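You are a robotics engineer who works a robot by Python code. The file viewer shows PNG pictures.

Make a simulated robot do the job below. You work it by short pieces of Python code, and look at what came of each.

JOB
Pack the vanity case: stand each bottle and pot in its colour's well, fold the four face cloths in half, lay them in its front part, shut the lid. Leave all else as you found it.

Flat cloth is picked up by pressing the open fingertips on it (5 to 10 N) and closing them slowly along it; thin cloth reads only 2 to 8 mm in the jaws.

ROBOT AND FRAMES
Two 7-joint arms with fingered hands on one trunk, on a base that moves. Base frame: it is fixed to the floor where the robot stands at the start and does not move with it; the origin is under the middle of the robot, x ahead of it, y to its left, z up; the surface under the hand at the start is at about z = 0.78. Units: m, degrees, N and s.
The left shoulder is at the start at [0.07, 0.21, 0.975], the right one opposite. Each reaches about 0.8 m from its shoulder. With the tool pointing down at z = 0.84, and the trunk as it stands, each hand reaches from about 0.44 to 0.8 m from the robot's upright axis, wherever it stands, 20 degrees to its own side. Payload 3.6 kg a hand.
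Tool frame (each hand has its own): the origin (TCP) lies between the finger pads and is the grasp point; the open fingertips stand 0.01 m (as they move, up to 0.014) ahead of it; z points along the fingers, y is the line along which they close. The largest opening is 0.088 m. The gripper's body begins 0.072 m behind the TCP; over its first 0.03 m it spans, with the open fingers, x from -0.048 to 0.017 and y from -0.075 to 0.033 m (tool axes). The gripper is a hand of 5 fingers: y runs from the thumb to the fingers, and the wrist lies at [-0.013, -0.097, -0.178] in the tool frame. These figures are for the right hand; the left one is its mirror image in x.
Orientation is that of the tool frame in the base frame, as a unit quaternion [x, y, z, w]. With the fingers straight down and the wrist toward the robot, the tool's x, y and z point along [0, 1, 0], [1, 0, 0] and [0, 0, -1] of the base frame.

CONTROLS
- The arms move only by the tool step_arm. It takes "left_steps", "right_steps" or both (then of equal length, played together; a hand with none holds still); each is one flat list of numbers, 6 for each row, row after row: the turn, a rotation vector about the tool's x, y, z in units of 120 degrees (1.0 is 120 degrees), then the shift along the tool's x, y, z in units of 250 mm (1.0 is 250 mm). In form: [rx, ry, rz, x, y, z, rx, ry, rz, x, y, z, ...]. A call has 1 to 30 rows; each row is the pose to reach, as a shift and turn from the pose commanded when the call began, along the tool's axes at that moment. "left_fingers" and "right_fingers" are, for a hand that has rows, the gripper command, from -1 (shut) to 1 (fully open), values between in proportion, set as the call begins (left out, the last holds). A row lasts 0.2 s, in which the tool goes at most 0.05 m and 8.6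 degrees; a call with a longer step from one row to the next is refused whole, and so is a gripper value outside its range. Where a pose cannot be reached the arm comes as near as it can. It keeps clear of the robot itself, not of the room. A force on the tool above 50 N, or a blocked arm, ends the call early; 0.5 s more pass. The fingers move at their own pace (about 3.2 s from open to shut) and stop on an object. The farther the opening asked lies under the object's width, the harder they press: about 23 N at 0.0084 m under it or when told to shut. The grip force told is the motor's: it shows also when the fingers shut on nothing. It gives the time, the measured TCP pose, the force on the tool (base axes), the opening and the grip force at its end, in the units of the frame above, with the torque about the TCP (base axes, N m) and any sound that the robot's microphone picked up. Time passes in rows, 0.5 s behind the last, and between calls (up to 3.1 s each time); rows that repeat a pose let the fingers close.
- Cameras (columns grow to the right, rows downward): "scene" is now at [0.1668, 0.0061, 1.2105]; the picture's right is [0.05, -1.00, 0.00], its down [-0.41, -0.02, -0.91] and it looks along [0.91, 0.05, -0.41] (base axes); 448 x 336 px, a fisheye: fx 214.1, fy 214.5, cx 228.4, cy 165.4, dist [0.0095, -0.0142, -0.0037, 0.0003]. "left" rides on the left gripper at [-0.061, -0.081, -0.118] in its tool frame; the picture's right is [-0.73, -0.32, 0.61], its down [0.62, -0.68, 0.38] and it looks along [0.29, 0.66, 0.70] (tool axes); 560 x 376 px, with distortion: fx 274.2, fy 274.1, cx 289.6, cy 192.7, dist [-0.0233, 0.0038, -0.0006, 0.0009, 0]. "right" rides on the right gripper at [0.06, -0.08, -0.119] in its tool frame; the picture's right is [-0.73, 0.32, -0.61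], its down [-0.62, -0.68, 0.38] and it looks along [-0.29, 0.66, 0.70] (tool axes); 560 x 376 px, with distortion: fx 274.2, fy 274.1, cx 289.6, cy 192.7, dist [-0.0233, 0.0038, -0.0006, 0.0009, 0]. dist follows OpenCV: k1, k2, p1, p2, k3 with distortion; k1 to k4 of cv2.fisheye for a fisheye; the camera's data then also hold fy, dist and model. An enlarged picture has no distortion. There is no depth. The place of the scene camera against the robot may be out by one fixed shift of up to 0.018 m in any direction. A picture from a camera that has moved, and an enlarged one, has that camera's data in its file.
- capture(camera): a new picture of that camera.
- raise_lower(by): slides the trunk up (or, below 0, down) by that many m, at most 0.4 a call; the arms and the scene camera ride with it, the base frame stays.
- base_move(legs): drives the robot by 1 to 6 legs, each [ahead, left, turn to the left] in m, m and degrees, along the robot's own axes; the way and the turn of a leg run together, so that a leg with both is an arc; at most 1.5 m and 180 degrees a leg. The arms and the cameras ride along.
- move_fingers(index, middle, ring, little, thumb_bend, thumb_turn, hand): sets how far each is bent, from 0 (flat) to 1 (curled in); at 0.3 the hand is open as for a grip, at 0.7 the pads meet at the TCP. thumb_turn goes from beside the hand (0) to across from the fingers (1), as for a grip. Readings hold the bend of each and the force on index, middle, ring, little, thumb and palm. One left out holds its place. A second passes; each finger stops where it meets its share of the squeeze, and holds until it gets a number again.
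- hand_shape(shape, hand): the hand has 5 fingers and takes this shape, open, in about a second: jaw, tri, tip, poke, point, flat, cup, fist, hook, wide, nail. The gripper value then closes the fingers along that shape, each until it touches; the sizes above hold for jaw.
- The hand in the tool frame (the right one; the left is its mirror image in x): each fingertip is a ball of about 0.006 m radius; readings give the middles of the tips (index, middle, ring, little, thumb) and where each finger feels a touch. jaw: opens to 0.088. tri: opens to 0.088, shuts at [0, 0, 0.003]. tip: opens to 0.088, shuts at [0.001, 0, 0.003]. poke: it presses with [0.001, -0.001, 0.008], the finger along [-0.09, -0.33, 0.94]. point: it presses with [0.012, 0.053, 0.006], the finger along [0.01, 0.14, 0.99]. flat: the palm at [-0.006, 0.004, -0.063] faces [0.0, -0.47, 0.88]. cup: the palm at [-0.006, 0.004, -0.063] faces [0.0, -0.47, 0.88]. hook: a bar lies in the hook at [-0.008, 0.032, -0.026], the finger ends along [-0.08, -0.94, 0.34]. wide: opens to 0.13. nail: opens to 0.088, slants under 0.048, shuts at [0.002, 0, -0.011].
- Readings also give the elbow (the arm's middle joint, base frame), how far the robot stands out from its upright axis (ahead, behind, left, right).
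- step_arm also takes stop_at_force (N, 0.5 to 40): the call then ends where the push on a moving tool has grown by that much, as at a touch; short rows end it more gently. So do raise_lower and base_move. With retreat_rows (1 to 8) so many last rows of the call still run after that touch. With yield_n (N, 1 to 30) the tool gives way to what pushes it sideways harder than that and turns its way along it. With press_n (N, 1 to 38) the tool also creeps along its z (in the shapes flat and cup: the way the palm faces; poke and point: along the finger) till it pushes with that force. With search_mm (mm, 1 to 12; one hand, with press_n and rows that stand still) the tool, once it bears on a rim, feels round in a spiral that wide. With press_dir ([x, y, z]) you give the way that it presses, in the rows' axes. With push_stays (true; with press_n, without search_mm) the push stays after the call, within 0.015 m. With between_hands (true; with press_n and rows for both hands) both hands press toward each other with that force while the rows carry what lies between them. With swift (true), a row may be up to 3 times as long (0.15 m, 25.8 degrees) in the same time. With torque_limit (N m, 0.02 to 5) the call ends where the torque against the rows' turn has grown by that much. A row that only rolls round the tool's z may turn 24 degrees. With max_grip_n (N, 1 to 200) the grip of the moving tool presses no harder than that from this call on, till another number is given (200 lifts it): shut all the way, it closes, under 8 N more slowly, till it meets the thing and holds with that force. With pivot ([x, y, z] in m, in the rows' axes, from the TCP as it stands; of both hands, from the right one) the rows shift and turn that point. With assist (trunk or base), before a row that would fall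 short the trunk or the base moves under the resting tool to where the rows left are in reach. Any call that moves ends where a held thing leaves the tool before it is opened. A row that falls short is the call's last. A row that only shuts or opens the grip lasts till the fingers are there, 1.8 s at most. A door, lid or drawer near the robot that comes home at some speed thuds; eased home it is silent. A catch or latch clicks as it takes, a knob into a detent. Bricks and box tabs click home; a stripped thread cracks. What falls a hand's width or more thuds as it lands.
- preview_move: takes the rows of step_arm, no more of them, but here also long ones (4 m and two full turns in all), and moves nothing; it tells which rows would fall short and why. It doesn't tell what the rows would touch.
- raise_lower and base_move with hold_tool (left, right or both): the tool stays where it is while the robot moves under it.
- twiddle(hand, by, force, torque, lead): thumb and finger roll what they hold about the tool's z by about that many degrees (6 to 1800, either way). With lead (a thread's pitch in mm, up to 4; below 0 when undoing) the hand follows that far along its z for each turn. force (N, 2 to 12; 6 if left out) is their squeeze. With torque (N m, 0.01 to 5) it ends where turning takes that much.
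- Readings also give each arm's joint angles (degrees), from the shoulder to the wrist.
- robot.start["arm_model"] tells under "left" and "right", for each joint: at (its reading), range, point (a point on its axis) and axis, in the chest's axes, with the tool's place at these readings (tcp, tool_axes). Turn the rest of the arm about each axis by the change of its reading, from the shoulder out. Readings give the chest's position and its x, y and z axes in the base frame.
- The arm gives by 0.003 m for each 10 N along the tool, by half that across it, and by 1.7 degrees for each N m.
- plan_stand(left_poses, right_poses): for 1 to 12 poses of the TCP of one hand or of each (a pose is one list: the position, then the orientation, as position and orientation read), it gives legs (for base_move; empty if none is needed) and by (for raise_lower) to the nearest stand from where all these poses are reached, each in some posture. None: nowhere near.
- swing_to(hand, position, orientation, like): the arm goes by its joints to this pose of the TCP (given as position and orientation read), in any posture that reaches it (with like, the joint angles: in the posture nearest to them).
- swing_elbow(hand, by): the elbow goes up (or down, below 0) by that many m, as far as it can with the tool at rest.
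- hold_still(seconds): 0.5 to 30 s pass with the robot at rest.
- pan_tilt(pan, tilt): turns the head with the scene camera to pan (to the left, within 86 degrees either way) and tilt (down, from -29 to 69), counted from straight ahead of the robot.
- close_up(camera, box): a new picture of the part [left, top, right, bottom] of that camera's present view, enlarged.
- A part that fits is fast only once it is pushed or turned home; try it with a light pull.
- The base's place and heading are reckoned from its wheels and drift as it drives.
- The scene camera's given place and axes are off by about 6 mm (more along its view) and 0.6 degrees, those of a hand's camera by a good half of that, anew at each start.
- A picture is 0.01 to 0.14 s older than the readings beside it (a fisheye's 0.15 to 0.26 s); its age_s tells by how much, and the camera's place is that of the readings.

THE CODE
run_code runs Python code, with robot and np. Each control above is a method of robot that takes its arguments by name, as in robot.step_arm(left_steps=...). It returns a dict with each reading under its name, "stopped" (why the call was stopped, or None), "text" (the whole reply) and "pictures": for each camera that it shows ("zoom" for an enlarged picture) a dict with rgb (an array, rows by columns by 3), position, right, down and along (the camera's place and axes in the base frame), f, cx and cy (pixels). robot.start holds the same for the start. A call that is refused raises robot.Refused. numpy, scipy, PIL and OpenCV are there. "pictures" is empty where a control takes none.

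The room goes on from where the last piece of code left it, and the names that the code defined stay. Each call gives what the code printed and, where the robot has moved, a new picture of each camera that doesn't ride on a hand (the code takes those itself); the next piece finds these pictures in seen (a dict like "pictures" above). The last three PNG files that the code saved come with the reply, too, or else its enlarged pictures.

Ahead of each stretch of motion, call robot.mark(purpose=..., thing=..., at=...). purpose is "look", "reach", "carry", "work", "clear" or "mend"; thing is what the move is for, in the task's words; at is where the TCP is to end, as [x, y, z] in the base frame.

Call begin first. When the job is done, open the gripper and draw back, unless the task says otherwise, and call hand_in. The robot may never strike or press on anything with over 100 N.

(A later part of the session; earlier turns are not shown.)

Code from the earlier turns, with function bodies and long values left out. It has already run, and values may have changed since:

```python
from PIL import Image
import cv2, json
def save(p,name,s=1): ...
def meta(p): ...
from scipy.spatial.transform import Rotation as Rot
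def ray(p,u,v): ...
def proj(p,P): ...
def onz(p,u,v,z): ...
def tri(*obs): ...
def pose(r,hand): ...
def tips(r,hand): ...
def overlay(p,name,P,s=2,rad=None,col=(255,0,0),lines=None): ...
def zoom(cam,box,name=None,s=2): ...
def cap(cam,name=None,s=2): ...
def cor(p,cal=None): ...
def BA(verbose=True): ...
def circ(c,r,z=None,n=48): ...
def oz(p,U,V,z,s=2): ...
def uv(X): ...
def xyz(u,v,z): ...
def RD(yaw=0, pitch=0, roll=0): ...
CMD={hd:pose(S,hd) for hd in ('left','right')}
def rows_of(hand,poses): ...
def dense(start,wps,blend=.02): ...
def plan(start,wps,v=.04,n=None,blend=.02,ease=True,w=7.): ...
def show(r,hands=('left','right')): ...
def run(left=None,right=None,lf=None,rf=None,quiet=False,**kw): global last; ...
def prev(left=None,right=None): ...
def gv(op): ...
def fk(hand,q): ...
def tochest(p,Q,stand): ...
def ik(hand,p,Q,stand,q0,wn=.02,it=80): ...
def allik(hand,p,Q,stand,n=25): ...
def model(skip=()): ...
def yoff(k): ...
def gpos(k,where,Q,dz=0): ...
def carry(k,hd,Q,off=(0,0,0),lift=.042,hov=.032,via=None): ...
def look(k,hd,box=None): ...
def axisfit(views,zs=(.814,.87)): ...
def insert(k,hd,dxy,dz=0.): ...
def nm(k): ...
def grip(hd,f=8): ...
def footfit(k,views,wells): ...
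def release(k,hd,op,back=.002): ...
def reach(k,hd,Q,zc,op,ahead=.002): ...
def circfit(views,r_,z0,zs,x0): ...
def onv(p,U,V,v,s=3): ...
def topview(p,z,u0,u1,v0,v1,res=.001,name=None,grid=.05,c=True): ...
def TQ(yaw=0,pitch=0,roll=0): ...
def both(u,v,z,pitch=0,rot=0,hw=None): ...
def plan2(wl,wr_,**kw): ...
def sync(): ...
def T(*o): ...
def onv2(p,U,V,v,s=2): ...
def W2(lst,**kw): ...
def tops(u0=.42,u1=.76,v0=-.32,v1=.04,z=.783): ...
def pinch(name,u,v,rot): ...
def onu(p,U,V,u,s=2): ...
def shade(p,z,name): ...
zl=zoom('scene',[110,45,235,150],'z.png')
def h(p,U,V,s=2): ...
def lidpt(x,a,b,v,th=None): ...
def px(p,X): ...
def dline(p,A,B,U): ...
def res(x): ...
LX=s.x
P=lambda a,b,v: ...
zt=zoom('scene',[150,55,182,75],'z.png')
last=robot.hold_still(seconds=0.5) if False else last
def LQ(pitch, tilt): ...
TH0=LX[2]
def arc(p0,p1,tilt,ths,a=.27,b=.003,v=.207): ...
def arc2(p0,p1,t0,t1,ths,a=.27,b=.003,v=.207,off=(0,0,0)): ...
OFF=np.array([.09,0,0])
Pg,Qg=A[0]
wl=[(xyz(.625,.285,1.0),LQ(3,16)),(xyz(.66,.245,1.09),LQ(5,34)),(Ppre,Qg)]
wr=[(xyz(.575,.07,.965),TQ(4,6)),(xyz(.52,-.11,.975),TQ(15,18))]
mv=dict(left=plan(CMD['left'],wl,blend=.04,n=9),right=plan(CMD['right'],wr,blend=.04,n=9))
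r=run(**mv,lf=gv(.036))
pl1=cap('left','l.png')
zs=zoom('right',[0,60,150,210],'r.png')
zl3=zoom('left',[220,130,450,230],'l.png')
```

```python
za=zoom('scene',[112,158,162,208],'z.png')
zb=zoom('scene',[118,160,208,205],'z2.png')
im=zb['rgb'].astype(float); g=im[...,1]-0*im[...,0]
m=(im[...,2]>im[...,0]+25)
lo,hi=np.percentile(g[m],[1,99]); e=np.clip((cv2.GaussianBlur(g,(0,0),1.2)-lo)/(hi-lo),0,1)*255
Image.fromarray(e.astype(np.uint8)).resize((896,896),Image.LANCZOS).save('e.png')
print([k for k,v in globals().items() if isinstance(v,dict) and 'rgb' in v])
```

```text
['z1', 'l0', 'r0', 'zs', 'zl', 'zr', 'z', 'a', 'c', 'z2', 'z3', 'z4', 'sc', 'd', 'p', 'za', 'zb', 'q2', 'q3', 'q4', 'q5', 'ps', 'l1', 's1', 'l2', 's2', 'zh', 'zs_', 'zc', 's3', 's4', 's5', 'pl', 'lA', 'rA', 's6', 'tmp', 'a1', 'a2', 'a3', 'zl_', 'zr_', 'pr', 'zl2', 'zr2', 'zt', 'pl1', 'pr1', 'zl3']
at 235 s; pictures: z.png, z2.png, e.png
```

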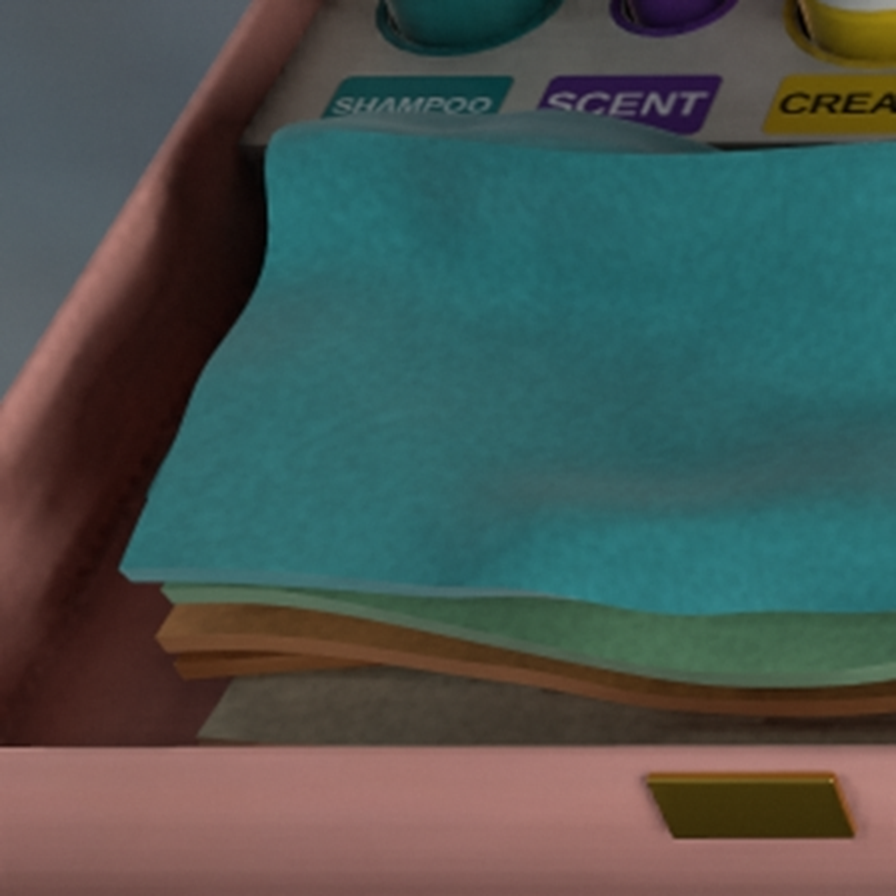

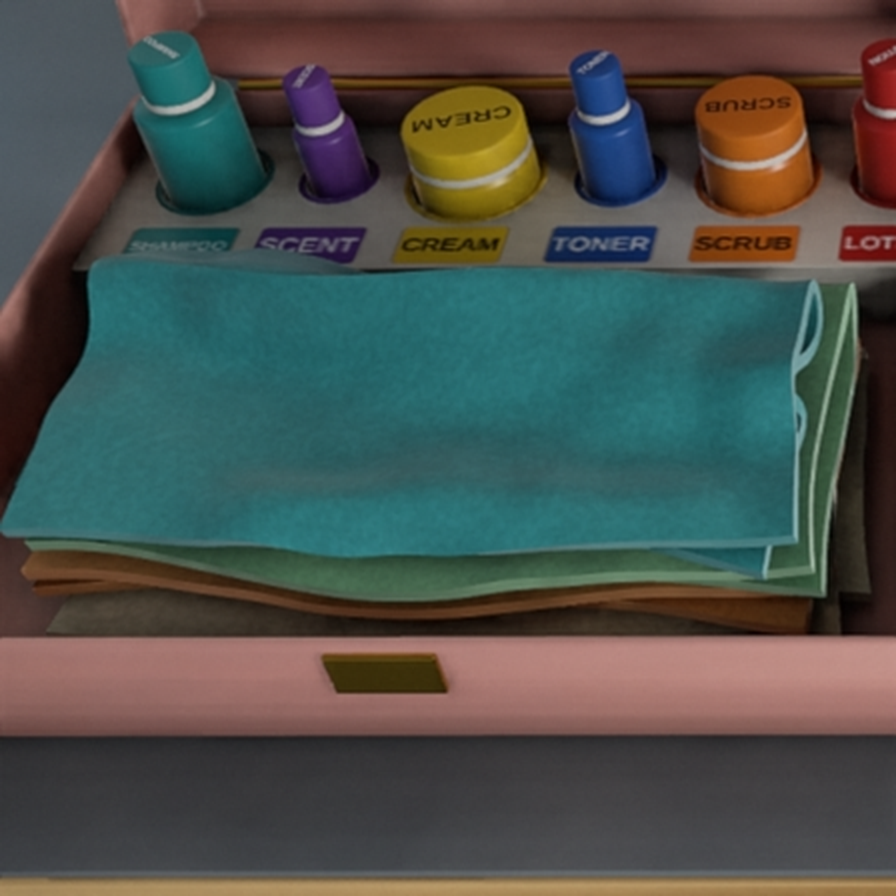

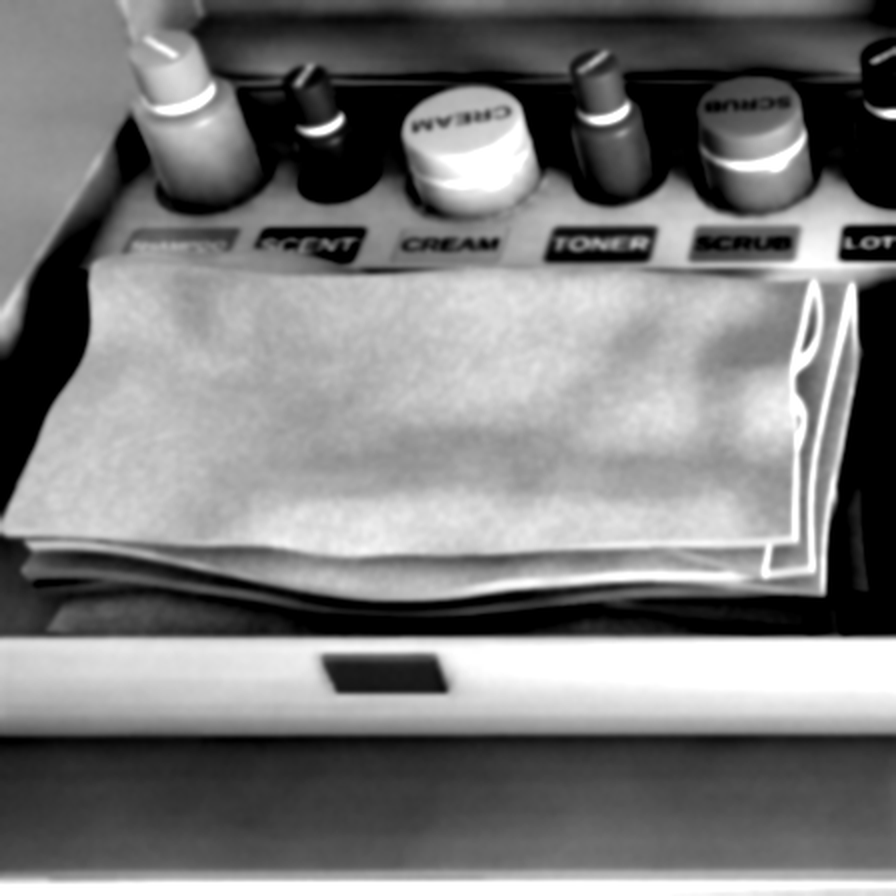

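```python
cl=cor(pl1); Pm,Qm=pose(last,'left')
Mc=Qm.inv().apply(np.stack([cl['right'],cl['down'],cl['along']])); oc=Qm.inv().apply(cl['position']-Pm)
def campred(P_,Q_):
    q=dict(cl); q['position']=P_+Q_.apply(oc); q['right'],q['down'],q['along']=Q_.apply(Mc); return q
tg=[xyz(.50,.34,.825),xyz(.63,.335,.84)]
best=[]
for yaw in (0,-15,-30):
  for pit in (-20,-10,0):
    for tilt in (15,30,42):
      for P_ in (xyz(.60,.46,.96),xyz(.56,.46,.96),xyz(.58,.50,.95)):
        Q_=TQ(yaw,pit)*Rot.from_euler('y',-tilt,degrees=True)
        c_=campred(P_,Q_); U=proj(c_,tg)
        if U[:,0].min()>355 and U[:,0].max()<535 and U[:,1].min()>30 and U[:,1].max()<345:
            q,e,m,el=ik('left',P_,Q_,(.003,0,0,1.055),last['left_joint angles'])
            best.append((round(np.degrees((Qm.inv()*Q_).magnitude())),yaw,pit,tilt,uv(P_).tolist(),uv(c_['position']).round(2).tolist(),U.round().tolist(),e,m,el.tolist()))
for b_ in sorted(best)[:14]: print(b_)
```

```text
(13, 0, 0, 30, [0.56, 0.46, 0.96], [0.49, 0.47, 1.09], [[489.0, 336.0], [403.0, 208.0]], np.float64(0.0), 14, [0.27, 0.45, 1.06])
(16, -15, 0, 42, [0.58, 0.5, 0.95], [0.52, 0.55, 1.07], [[482.0, 305.0], [386.0, 205.0]], np.float64(66.0), 4, [0.31, 0.4, 1.06])
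(16, 0, -10, 42, [0.56, 0.46, 0.96], [0.51, 0.5, 1.09], [[426.0, 332.0], [372.0, 208.0]], np.float64(0.0), 1, [0.3, 0.41, 1.06])
(16, 0, -10, 42, [0.58, 0.5, 0.95], [0.53, 0.54, 1.08], [[480.0, 338.0], [414.0, 210.0]], np.float64(44.4), 0, [0.34, 0.35, 1.08])
(19, -15, 0, 30, [0.56, 0.46, 0.96], [0.49, 0.49, 1.09], [[471.0, 293.0], [369.0, 196.0]], np.float64(2.1), 0, [0.31, 0.41, 1.07])
(19, -15, 0, 30, [0.58, 0.5, 0.95], [0.51, 0.53, 1.08], [[526.0, 278.0], [410.0, 181.0]], np.float64(52.4), 0, [0.35, 0.34, 1.08])
(19, -15, 0, 30, [0.6, 0.46, 0.96], [0.53, 0.49, 1.09], [[518.0, 332.0], [397.0, 218.0]], np.float64(26.3), 1, [0.33, 0.38, 1.07])
(20, 0, -10, 30, [0.56, 0.46, 0.96], [0.51, 0.47, 1.1], [[464.0, 311.0], [394.0, 187.0]], np.float64(0.0), 5, [0.3, 0.42, 1.08])
(20, 0, -10, 30, [0.58, 0.5, 0.95], [0.53, 0.51, 1.09], [[526.0, 314.0], [441.0, 183.0]], np.float64(26.9), 0, [0.35, 0.34, 1.09])
(22, -15, -10, 42, [0.58, 0.5, 0.95], [0.54, 0.55, 1.08], [[463.0, 286.0], [382.0, 184.0]], np.float64(88.1), 0, [0.34, 0.36, 1.07])
(22, -15, -10, 42, [0.6, 0.46, 0.96], [0.56, 0.51, 1.09], [[448.0, 330.0], [366.0, 217.0]], np.float64(79.6), 0, [0.35, 0.33, 1.08])
(25, -15, -10, 30, [0.56, 0.46, 0.96], [0.52, 0.48, 1.1], [[451.0, 271.0], [361.0, 173.0]], np.float64(95.3), 0, [0.35, 0.34, 1.09])
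(25, -15, -10, 30, [0.58, 0.5, 0.95], [0.54, 0.52, 1.09], [[503.0, 259.0], [403.0, 160.0]], np.float64(60.8), 0, [0.34, 0.35, 1.08])
(25, -15, -10, 30, [0.6, 0.46, 0.96], [0.56, 0.48, 1.1], [[489.0, 307.0], [388.0, 197.0]], np.float64(56.7), 0, [0.35, 0.32, 1.09])
at 235 s; pictures: none, as the robot has not moved
```

```python
PL=xyz(.555,.455,.96); QL=LQ(2,30)
robot.mark(purpose='look',thing='face cloths',at=[float(x) for x in PL])
rows=plan(CMD['left'],[(PL,QL)],v=.042)
t_=prev(left=rows); print(t_[:200])
if t_.startswith('every'):
    r=run(left=rows)
    pl2=cap('left','l.png')
    U=proj(cor(pl2),[xyz(.49,.34,.82),xyz(.64,.335,.84)]); print(U.round())
    c_=U.mean(0); bx=[int(max(0,c_[0]-130)),int(max(0,c_[1]-95)),int(min(560,c_[0]+130)),int(min(376,c_[1]+95))]
    zk=zoom('left',bx,'z.png')
```

```text
every row is in reach
left fingertips at the last pose, as now bent (base frame): [[0.649, 0.338, 0.96], [0.651, 0.35, 0.952], [0.628, 0.392, 0.987], [0.629, 0.403, 0.988], [0.603, 0.353, 0.955]]
t 237.2 stopped None
  left [0.6275 0.3499 0.9583] uv [0.5562 0.4548 0.9583] err mm [ 1.1 -0.4 -1.7] deg 0.4 F [-1.7, 1.2, 2.3] open 0.0343 grip 0.0 ff [0.0, 0.0, 0.0, 0.0, 0.0, 0.0]
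[[492. 352.]
 [392. 203.]]
at 237 s; pictures: scene, l.png, z.png
```

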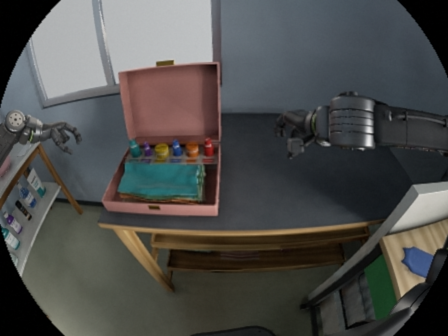

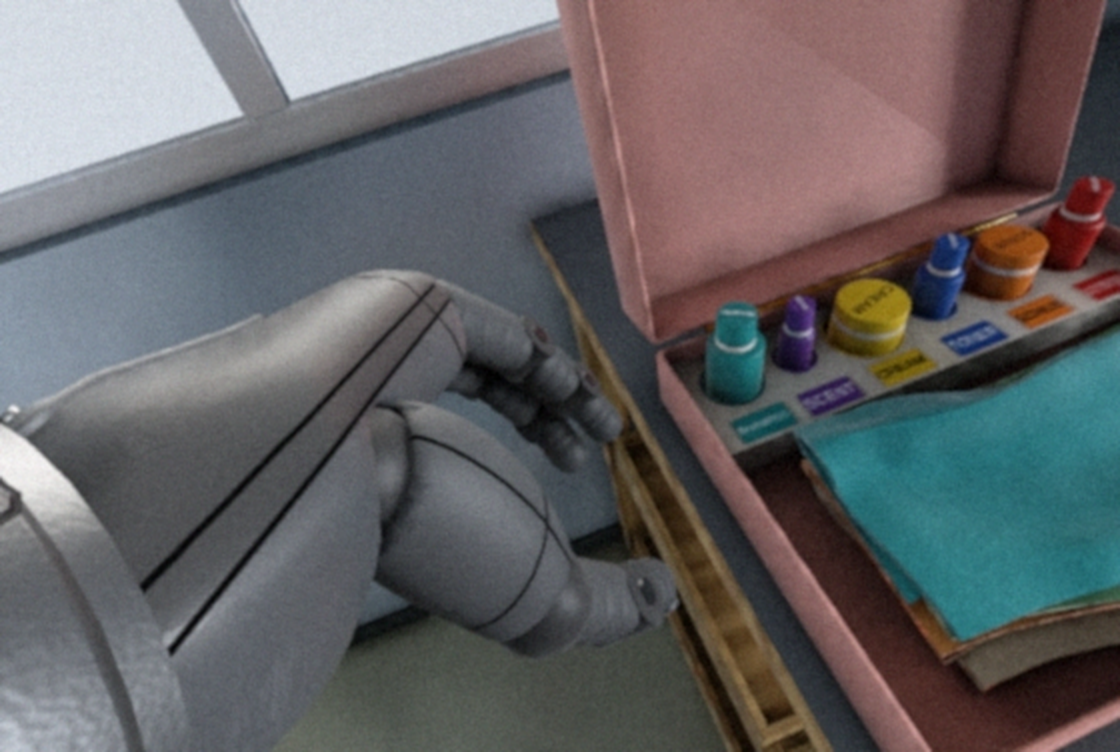

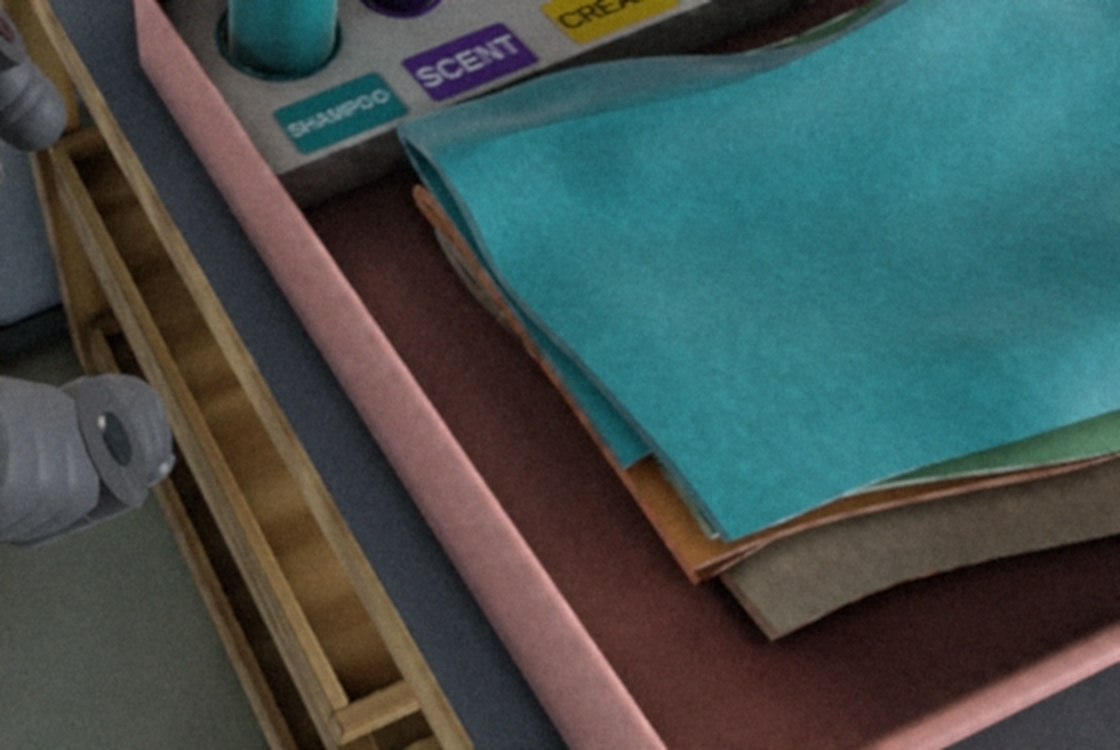

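```python
print('teal upper corner',T((zk,724,541),(za,122,572)))
for z_ in (.815,.82,.825): print('lower corner at z',z_,uv(oz(zk,625,466,z_)))
print('fold',T((zk,400,130),(za,272,135)))
print('orange corner',T((zk,695,578),(za,158,636)),'beige',T((zk,775,637),(za,197,738)))
zk2=zoom('left',[425,270,505,345],'z.png')
print('tab top right',T((zl3,408,349),(zt,602,372)),'tab base right',T((zl3,414,431),(zt,613,469)),'tab base left',T((zl3,100,500),(zt,283,472)))
print('rim top right',T((zl3,1026,318),(zl,799,296)))
```

```text
teal upper corner (array([0.5119, 0.3329, 0.8223]), [0.4, 0.4])
lower corner at z 0.815 [0.5339 0.3365 0.815 ]
lower corner at z 0.82 [0.5329 0.3389 0.82  ]
lower corner at z 0.825 [0.5319 0.3413 0.825 ]
fold (array([0.6198, 0.341 , 0.8374]), [4.5, 4.5])
orange corner (array([0.5111, 0.334 , 0.8036]), [0.7, 0.7]) beige (array([0.4958, 0.3236, 0.7942]), [0.0, 0.0])
tab top right (array([0.796 , 0.1801, 1.0943]), [0.2, 0.2]) tab base right (array([0.7909, 0.1802, 1.0798]), [0.2, 0.2]) tab base left (array([0.7909, 0.2382, 1.0797]), [0.1, 0.1])
rim top right (array([0.7878, 0.0436, 1.0786]), [2.4, 2.4])
at 237 s; pictures: z.png
```

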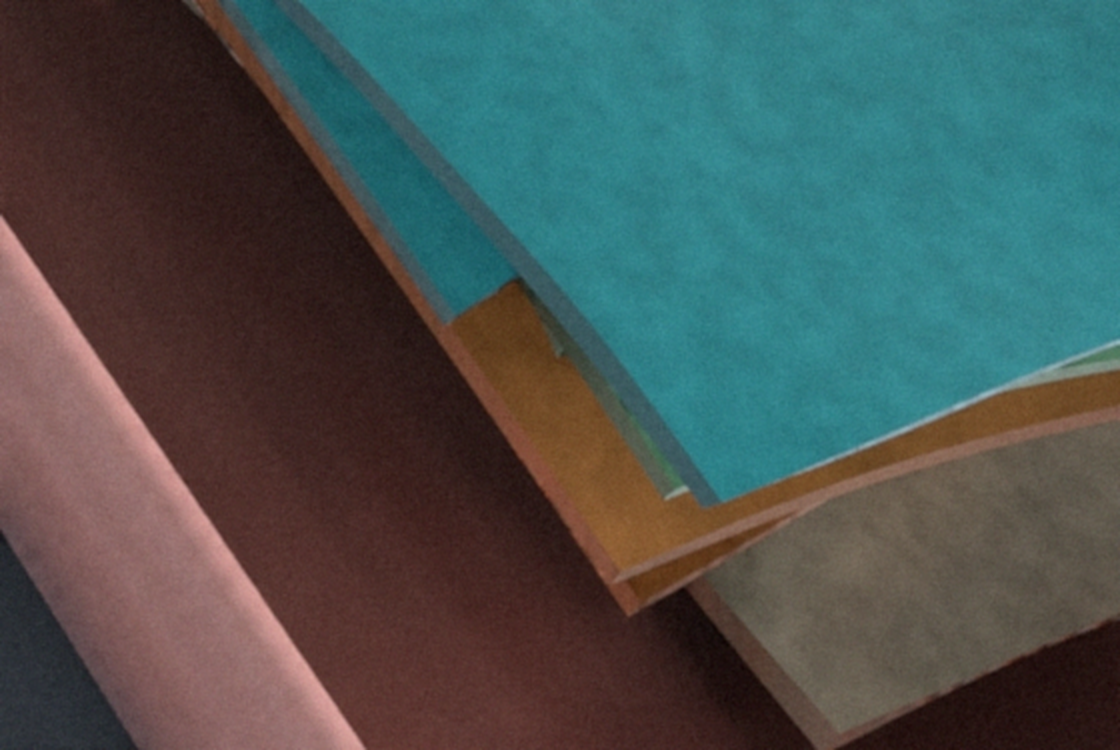

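```python
def arc3(ths,prm=(6,76,42,36),a0=.2705,a1=.2725,b=.0065,v=.209,dx=np.zeros(3)):
    p0,p1,t0,t1=prm
    return [(lidpt(LX,a1+(a0-a1)*t_/TH0,b,v,t_)+dx,LQ(p1+(p0-p1)*t_/TH0,t1+(t0-t1)*t_/TH0)) for t_ in ths]
Pg,Qg=arc3([TH0])[0]
robot.mark(purpose='reach',thing='lid',at=[float(x) for x in Pg])
before={k:pose(last,k) for k in CMD}; cmd0=dict(CMD)
last=robot.base_move(legs=[[.09,0,0]]); print(last['stopped'],last['robot x, y, heading'])
for k in CMD:
    Pn,Qn=pose(last,k); dQ=Qn*before[k][1].inv()
    CMD[k]=(Pn+(cmd0[k][0]-before[k][0]),dQ*cmd0[k][1])
show(last)
Ppre=Pg-Qg.apply([0,0,.034])+[0,0,.004]
rows=plan(CMD['left'],[(xyz(.685,.375,1.075),LQ(4,36)),(xyz(.745,.275,1.135),LQ(6,41)),(Ppre,Qg)],v=.042,blend=.03)
t_=prev(left=rows+arc3(np.linspace(TH0,0,18))); print(len(rows),t_[:300])
if t_.startswith('every') and not last['stopped']:
    r=run(left=rows); print(r['left_joint angles'])
    pl3=cap('left'); zl4=zoom('left',[230,170,400,330],'l.png'); ps=cap('scene','s.png')
    U=proj(cor(ps),[Pg])[0]; zt2=zoom('scene',[int(U[0]-25),int(U[1]-28),int(U[0]+25),int(U[1]+22)],'z.png')
```

```text
None [0.0854, -0.0006, 0.0]
t 238.8 stopped None
  left [0.7184 0.3494 0.9574] uv [0.6457 0.4703 0.9574] err mm [ 1.1 -0.4 -1.7] deg 0.4 F [-1.4, 1.4, 2.4] open 0.0343 grip 0.1 ff [0.0, 0.0, 0.1, 0.0, 0.0, 0.1]
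  right [ 0.5848 -0.1991  0.9739] uv [ 0.6107 -0.0931  0.9739] err mm [ 1.7  0.5 -0.3] deg 0.5 F [-1.2, 0.2, -1.5] open 0.045 grip 0.0 ff [0.1, 0.1, 0.0, 0.0, 0.0, 0.0]
10 left hand would fall short: row 10 (row 10: the arm is stretched; short by 0.006 m and 0.0 degrees; another posture of the arm reaches the last pose; with assist the robot looks for a place from which the rows are in reach)
left fingertips at the last pose, as now bent (base frame): [[0.49, 0.115, 0
at 239 s; pictures: scene
```

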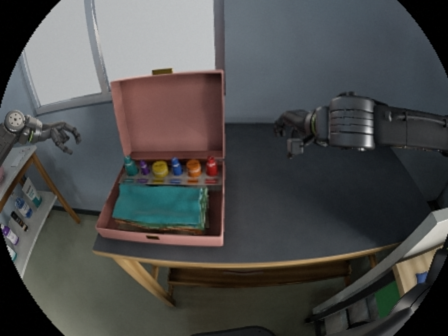

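```python
PRM=(8,76,42,36)
Pg,Qg=arc3([TH0],PRM)[0]
Qp=LQ(12,42); Ppre=Pg-Qp.apply([0,0,.032])+[0,0,.003]
rows=plan(CMD['left'],[(xyz(.685,.375,1.075),LQ(7,36)),(xyz(.745,.275,1.13),LQ(11,41)),(Ppre,Qp)],v=.042,blend=.03)
t_=prev(left=rows+arc3(np.linspace(TH0,0,18),PRM)); print(len(rows),t_[:300])
if t_.startswith('every'):
    r=run(left=rows); print(r['left_joint angles'])
    pl3=cap('left'); zl4=zoom('left',[230,170,400,330],'l.png'); ps=cap('scene','s.png')
    U=proj(cor(ps),[Pg])[0]; zt2=zoom('scene',[int(U[0]-25),int(U[1]-28),int(U[0]+25),int(U[1]+22)],'z.png')
```

```text
10 every row is in reach
left fingertips at the last pose, as now bent (base frame): [[0.49, 0.115, 0.858], [0.501, 0.124, 0.854], [0.47, 0.171, 0.834], [0.473, 0.182, 0.833], [0.484, 0.122, 0.81]]
t 241.4 stopped None
  left [0.8203 0.0866 1.1154] uv [0.7923 0.2296 1.1154] err mm [ 0.1 -1.4 -0.7] deg 0.4 F [-2.3, 1.5, 2.7] open 0.0343 grip 0.1 ff [0.1, 0.0, 0.0, 0.0, 0.0, 0.0]
[106.1, 20.2, -89.1, 36.5, 128.5, -52.2, 9.7]
at 241 s; pictures: scene, l.png, s.png, z.png
```

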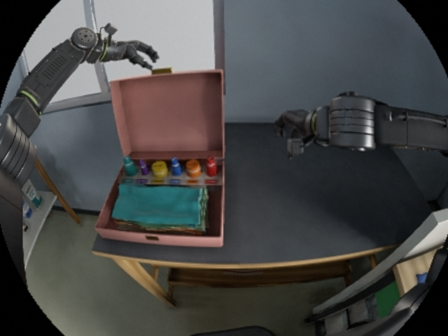

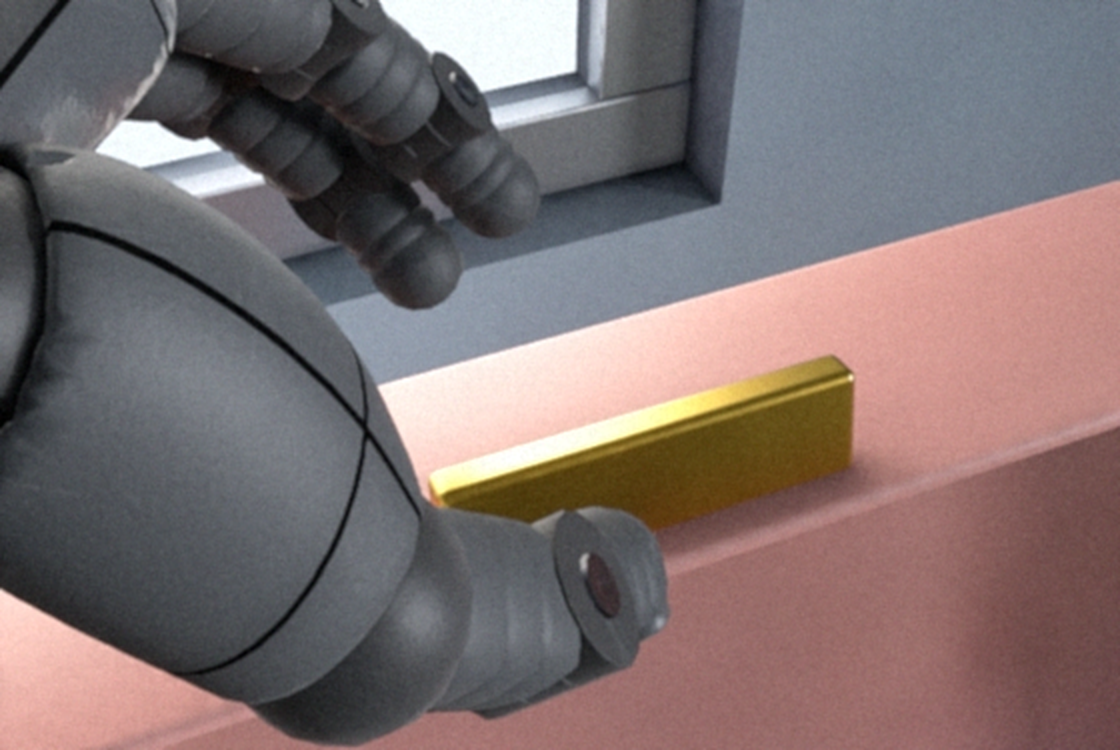

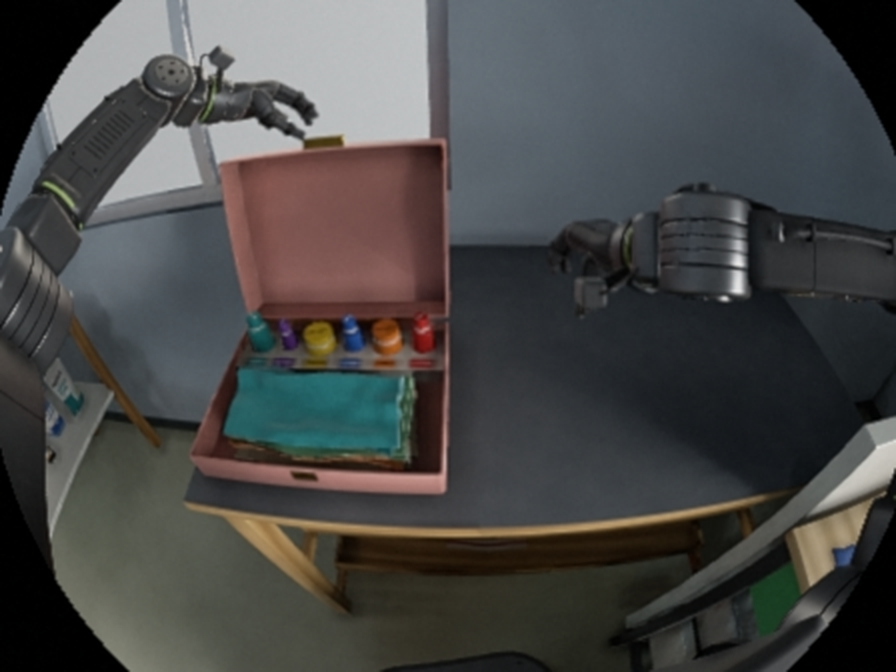

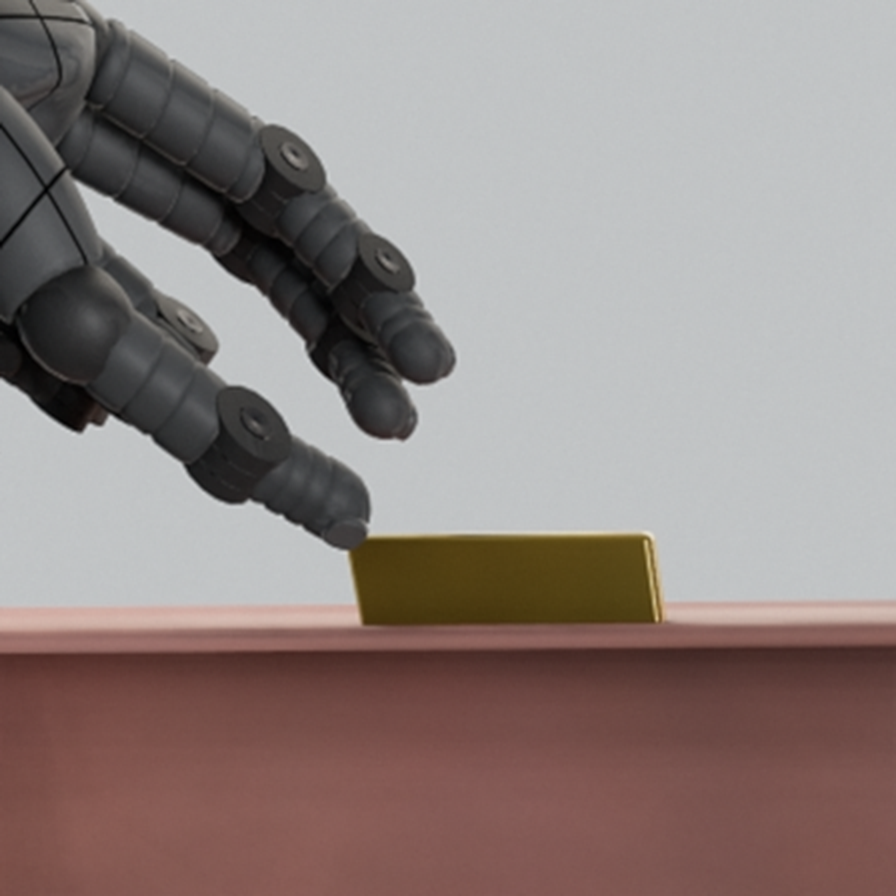

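```python
def ab(Xuv):
    du,dz=Xuv[0]-LX[0],Xuv[2]-LX[1]; t_=np.radians(TH0)
    return np.round([-du*np.cos(t_)+dz*np.sin(t_),du*np.sin(t_)+dz*np.cos(t_),Xuv[1]],4)
for nm,o1,o2 in (('top right front',(851,375),(647,540)),('base right front',(850,467),(655,622)),('top left front',(437,497),(349,538)),('top right back',(835,355),(654,533))):
    X,e=T((zl4,*o1),(zt2,*o2)); print(nm,X,e,ab(X))
Pm,Qm=pose(last,'left'); tp=np.array(last['left_fingertips']); W=Pm+Qm.apply(tp)
print('pred zl4',px(zl4,W[[0,1,4]]).round()); print('pred zt2',px(zt2,W[[0,1,4]]).round())
for nm,o1,o2,i in (('index',(497,195),(421,350),0),('middle',(419,266),(381,406),1)):
    X,e=T((zl4,*o1),(zt2,*o2)); print(nm,X,e,'told',uv(W[i]))
zc2=zoom('scene',[90,150,235,255],'z.png')
P=lambda a,b,v,t_=0: lidpt(LX,a,b,v,t_)
overlay(cor(zc2),'o.png',None,lines=[[P(0,0,LX[5]),P(LX[3],0,LX[5]),P(LX[3],0,LX[6]),P(0,0,LX[6]),P(0,0,LX[5])]]).size
```

```text
top right front [0.7941 0.1799 1.0941] [0.5, 0.5] [0.2741 0.0029 0.1799]
base right front [0.7902 0.1802 1.08  ] [0.6, 0.6] [0.2595 0.0021 0.1802]
top left front [0.7942 0.2383 1.0946] [0.6, 0.6] [0.2746 0.0028 0.2383]
top right back [0.7982 0.1796 1.094 ] [0.3, 0.3] [0.2748 0.0069 0.1796]
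pred zl4 [[492. 196.]
 [422. 262.]
 [615. 577.]]
pred zt2 [[424. 353.]
 [393. 405.]
 [351. 500.]]
index [0.8136 0.2226 1.1229] [0.2, 0.2] told [0.8149 0.2226 1.122 ]
middle [0.8147 0.2331 1.1132] [0.6, 0.6] told [0.8167 0.2318 1.1124]
at 241 s; pictures: z.png, o.png
```

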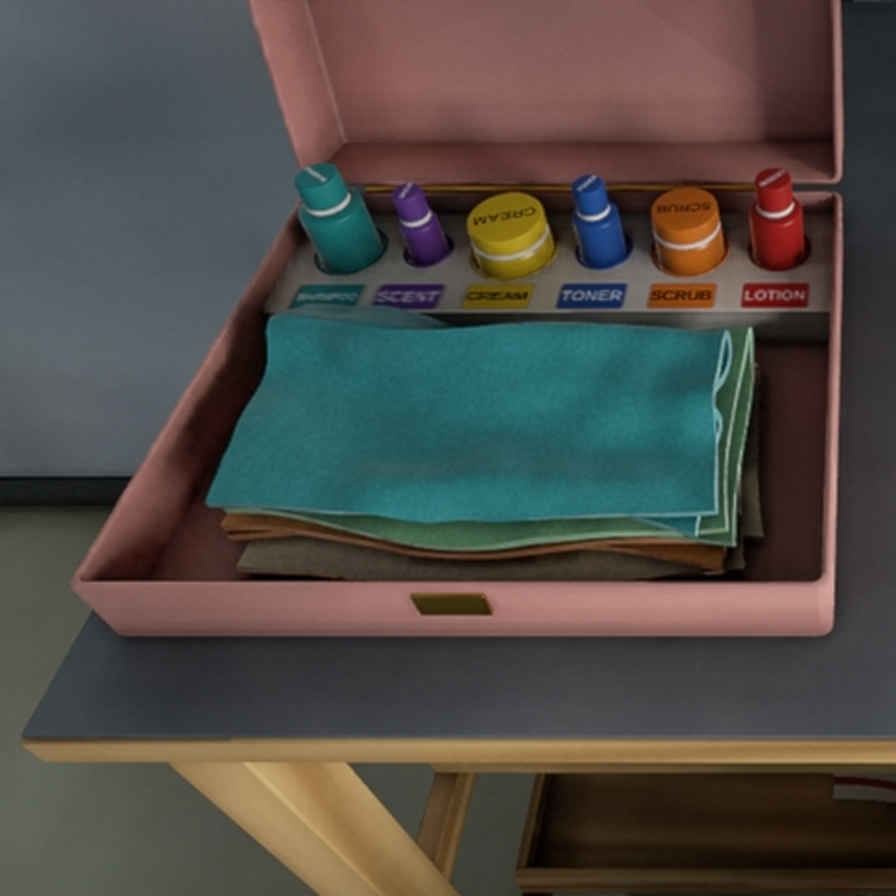

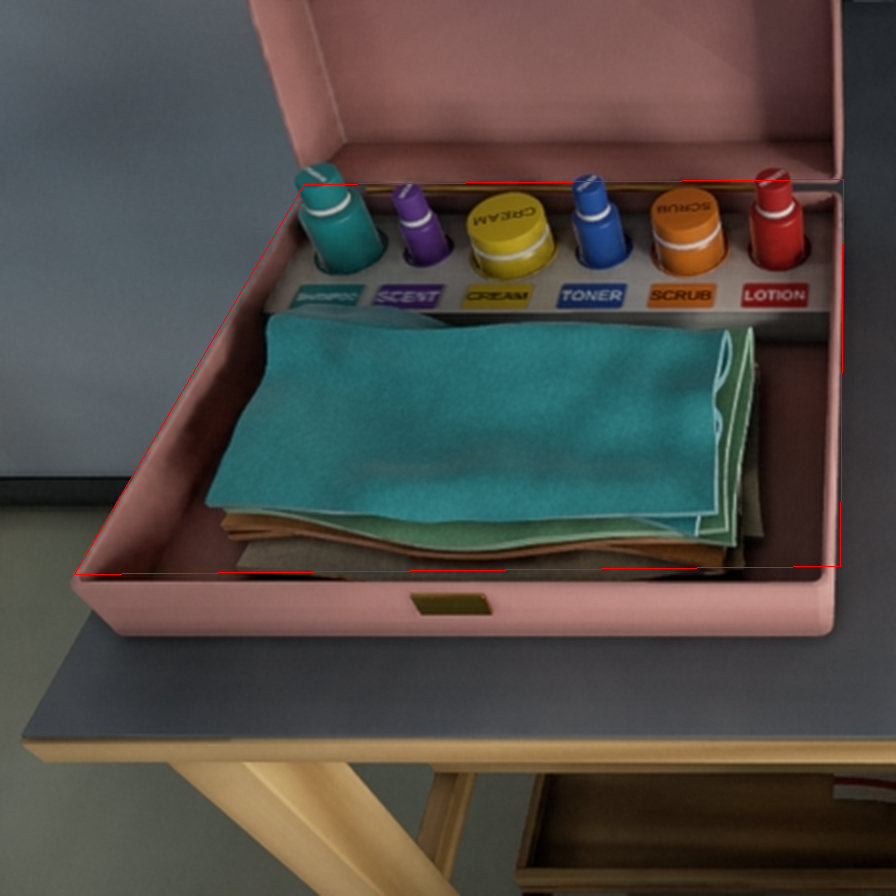

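```python
HU,HZ=.7305,.826; PH0,PH1=104.07,1.05
def arc4(phs,r0=.2715,r1=.2735,v=.209,prm=PRM):
    p0,p1,t0,t1=prm; out=[]
    for ph in phs:
        s_=(ph-PH1)/(PH0-PH1); rr=r1+(r0-r1)*s_; a_=np.radians(ph)
        out.append((xyz(HU-rr*np.cos(a_),v,HZ+rr*np.sin(a_)),LQ(p1+(p0-p1)*s_,t1+(t0-t1)*s_)))
    return out
Pg,Qg=arc4([PH0])[0]; print(uv(Pg))
rows=plan(CMD['left'],[(Pg,Qg)],n=3)
r=run(left=rows,lf=gv(.022))
if not r['stopped'] and max(r['left_finger forces'])<3:
    r=run(left=[(Pg,Qg)],lf=-1,max_grip_n=12)
print(r['left_fingertips']); print([ab(uv(w)) for w in (pose(r,'left')[0]+pose(r,'left')[1].apply(np.array(r['left_fingertips'])))[[0,1,4]]])
zl4=zoom('left',[250,190,380,300],'l.png'); zt2=zoom('scene',[135,43,185,93],'z.png')
```

```text
[0.7965 0.209  1.0894]
t 243.1 stopped None
  left [0.8203 0.0644 1.0885] uv [0.7962 0.2077 1.0885] err mm [-0.5 -1.2 -0.9] deg 0.3 F [-2.2, 1.6, 3.3] open 0.0215 grip 0.1 ff [0.0, 0.0, 0.0, 0.0, 0.1, 0.1]
t 245.0 stopped None
  left [0.8205 0.0655 1.0902] uv [0.7962 0.2088 1.0902] err mm [-0.3 -0.1  0.8] deg 0.3 F [-0.8, 1.6, 6.2] open 0.0067 grip 12.1 ff [4.9, 6.3, 0.1, 0.1, 7.9, 0.1]
[[-0.0055, 0.0074, 0.005], [0.0074, 0.0049, 0.0021], [0.0206, -0.0065, -0.0521], [0.0301, -0.0072, -0.0561], [-0.0008, -0.0115, 0.0019]]
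[array([0.2732, 0.0127, 0.2014]), array([0.2663, 0.0126, 0.2129]), array([ 0.2659, -0.0048,  0.207 ])]
at 245 s; pictures: scene, l.png, z.png
```

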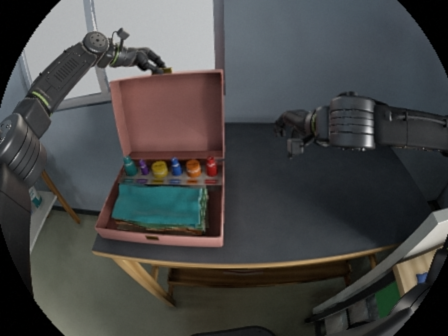

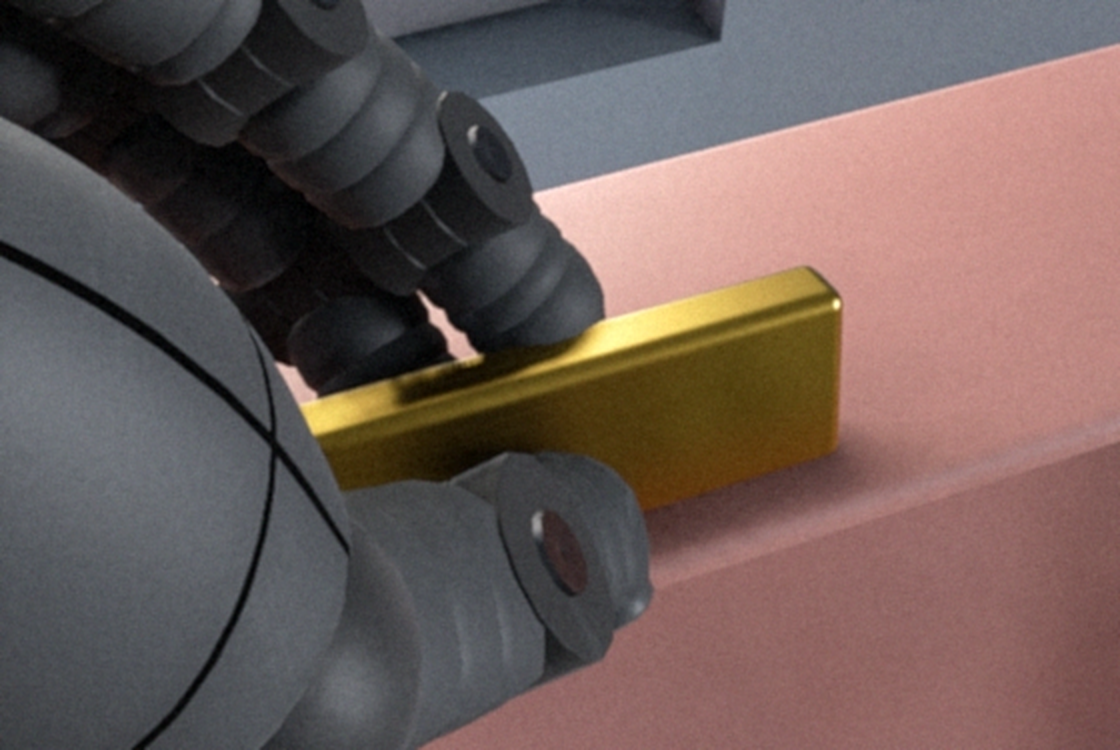

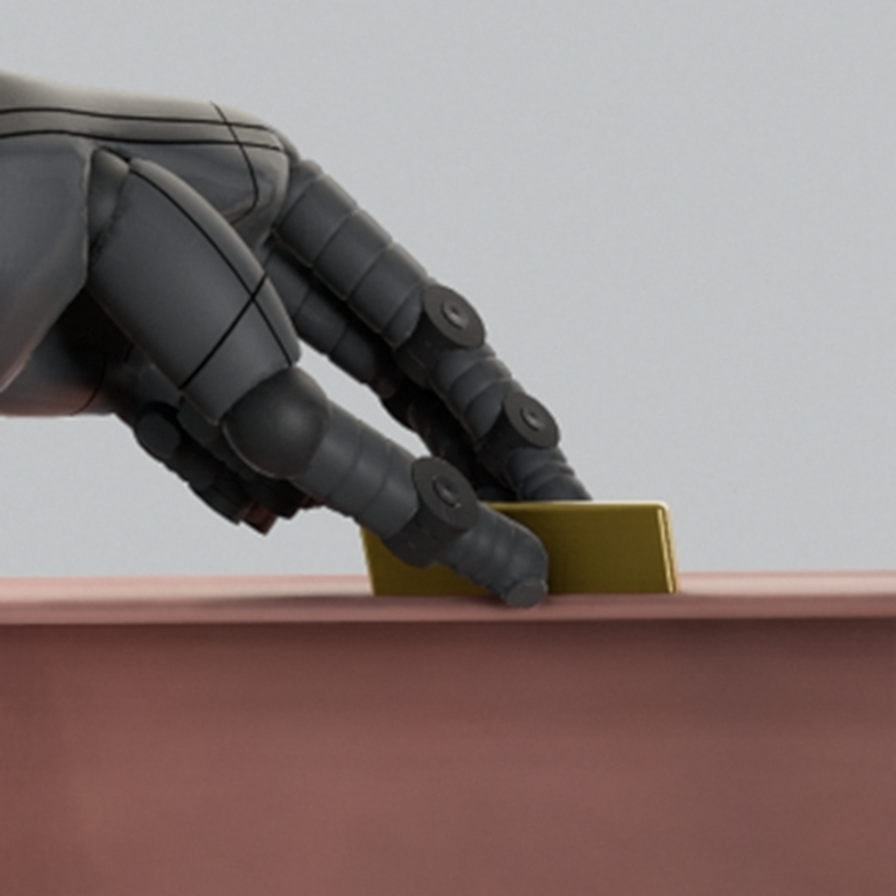

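```python
PRM=(8,80,42,35)
sp=np.array([.3,.6,.9,1,1,1,1,1,1,1,1,1,.95,.8,.6,.4,.25]); phs=PH0-(PH0-9)*np.cumsum(sp)/sp.sum()
rows=arc4(phs,r0=.272,r1=.273,prm=PRM)
t_=prev(left=rows+arc4([6,3,1],r0=.272,r1=.273,prm=PRM)); print(t_[:260])
if t_.startswith('every'):
    robot.mark(purpose='work',thing='lid',at=[float(x) for x in arc4([PH1],prm=PRM)[0][0]])
    r=run(left=rows); print(r['text'])
    zl4=zoom('left',[230,160,430,330],'l.png'); pr2=cap('right','r.png'); zc3=zoom('scene',[70,130,240,270],'z.png')
```

```text
every row is in reach
left fingertips at the last pose, as now bent (base frame): [[0.485, 0.118, 0.838], [0.493, 0.129, 0.834], [0.463, 0.177, 0.831], [0.467, 0.187, 0.829], [0.484, 0.124, 0.819]]
t 249.1 stopped None
  left [0.4875 0.1251 0.8692] uv [0.4579 0.2089 0.8692] err mm [-3.   0.4  0.5] deg 0.5 F [-4.8, -0.4, 4.6] open 0.0008 grip 12.5 ff [2.1, 15.6, 0.1, 0.0, 11.4, 0.0]
t: 249.1
left_position: [0.4875, 0.1251, 0.8692]
left_orientation: [0.7, 0.343, 0.181, 0.6]
left_wrist_force: [-4.8, -0.4, 4.6]
left_ft_torque: [0.65, 0.51, 0.22]
left_opening: 0.0008
left_grip_force: 12.5
left_shape: tri
left_bend: [0.71, 0.72, 1.0, 1.0, 0.65, 1.0]
left_finger forces: [2.1, 15.6, 0.1, 0.0, 11.4, 0.0]
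left_fingertips: [[-0.0079, 0.0006, 0.0029], [0.008, 0.0011, 0.0015], [0.0207, -0.0041, -0.0544], [0.0311, -0.0046, -0.0597], [0.0001, -0.0134, 0.0034]]
left_touch: [[-0.0062, -0.0038, 0.0028], [0.0101, -0.0008, 0.0048], -, -, [0.0004, -0.0088, 0.0021]]
left_joint angles: [27.2, 71.4, -77.4, 128.4, -109.2, -52.5, 162.1]
left_elbow: [0.222, 0.492, 0.946]
right_position: [0.5838, -0.1994, 0.9745]
right_orientation: [0.67, 0.726, 0.114, 0.104]
right_wrist_force: [-0.8, 0.8, -0.9]
right_ft_torque: [-0.07, -0.15, -0.12]
right_opening: 0.045
right_grip_force: 0.1
right_shape: tri
right_bend: [0.49, 0.5, 0.95, 0.97, 0.5, 1.0]
right_finger forces: [0.0, 0.1, 0.0, 0.0, 0.0, 0.1]
right_fingertips: [[0.0072, 0.0285, 0.0028], [-0.0063, 0.0273, 0.0032], [-0.0214, -0.0064, -0.046], [-0.032, -0.0066, -0.0531], [0.0001, -0.0288, 0.0026]]
right_joint angles: [133.4, 63.0, -124.7, 134.7, 52.4, -60.4, 79.5]
right_elbow: [0.288, -0.473, 1.152]
left joints allow a turn about the tool's z of: [70.0, -50.0]
trunk travel left (down, up): [-0.59, 0.35]
robot x, y, heading: [0.0855, -0.0006, 0.0]
stands out: [0.54, 0.27, 0.56, 0.54]
chest position: [0.0916, -0.0004, 1.0537]
chest axes: [[1.0, 0.0004, -0.0018], [-0.0004, 1.0, 0.0001], [0.0018, -0.0001, 1.0]]
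head pan, tilt: [-10.0, 41.9]
at 249 s; pictures: scene, l.png, r.png, z.png
```

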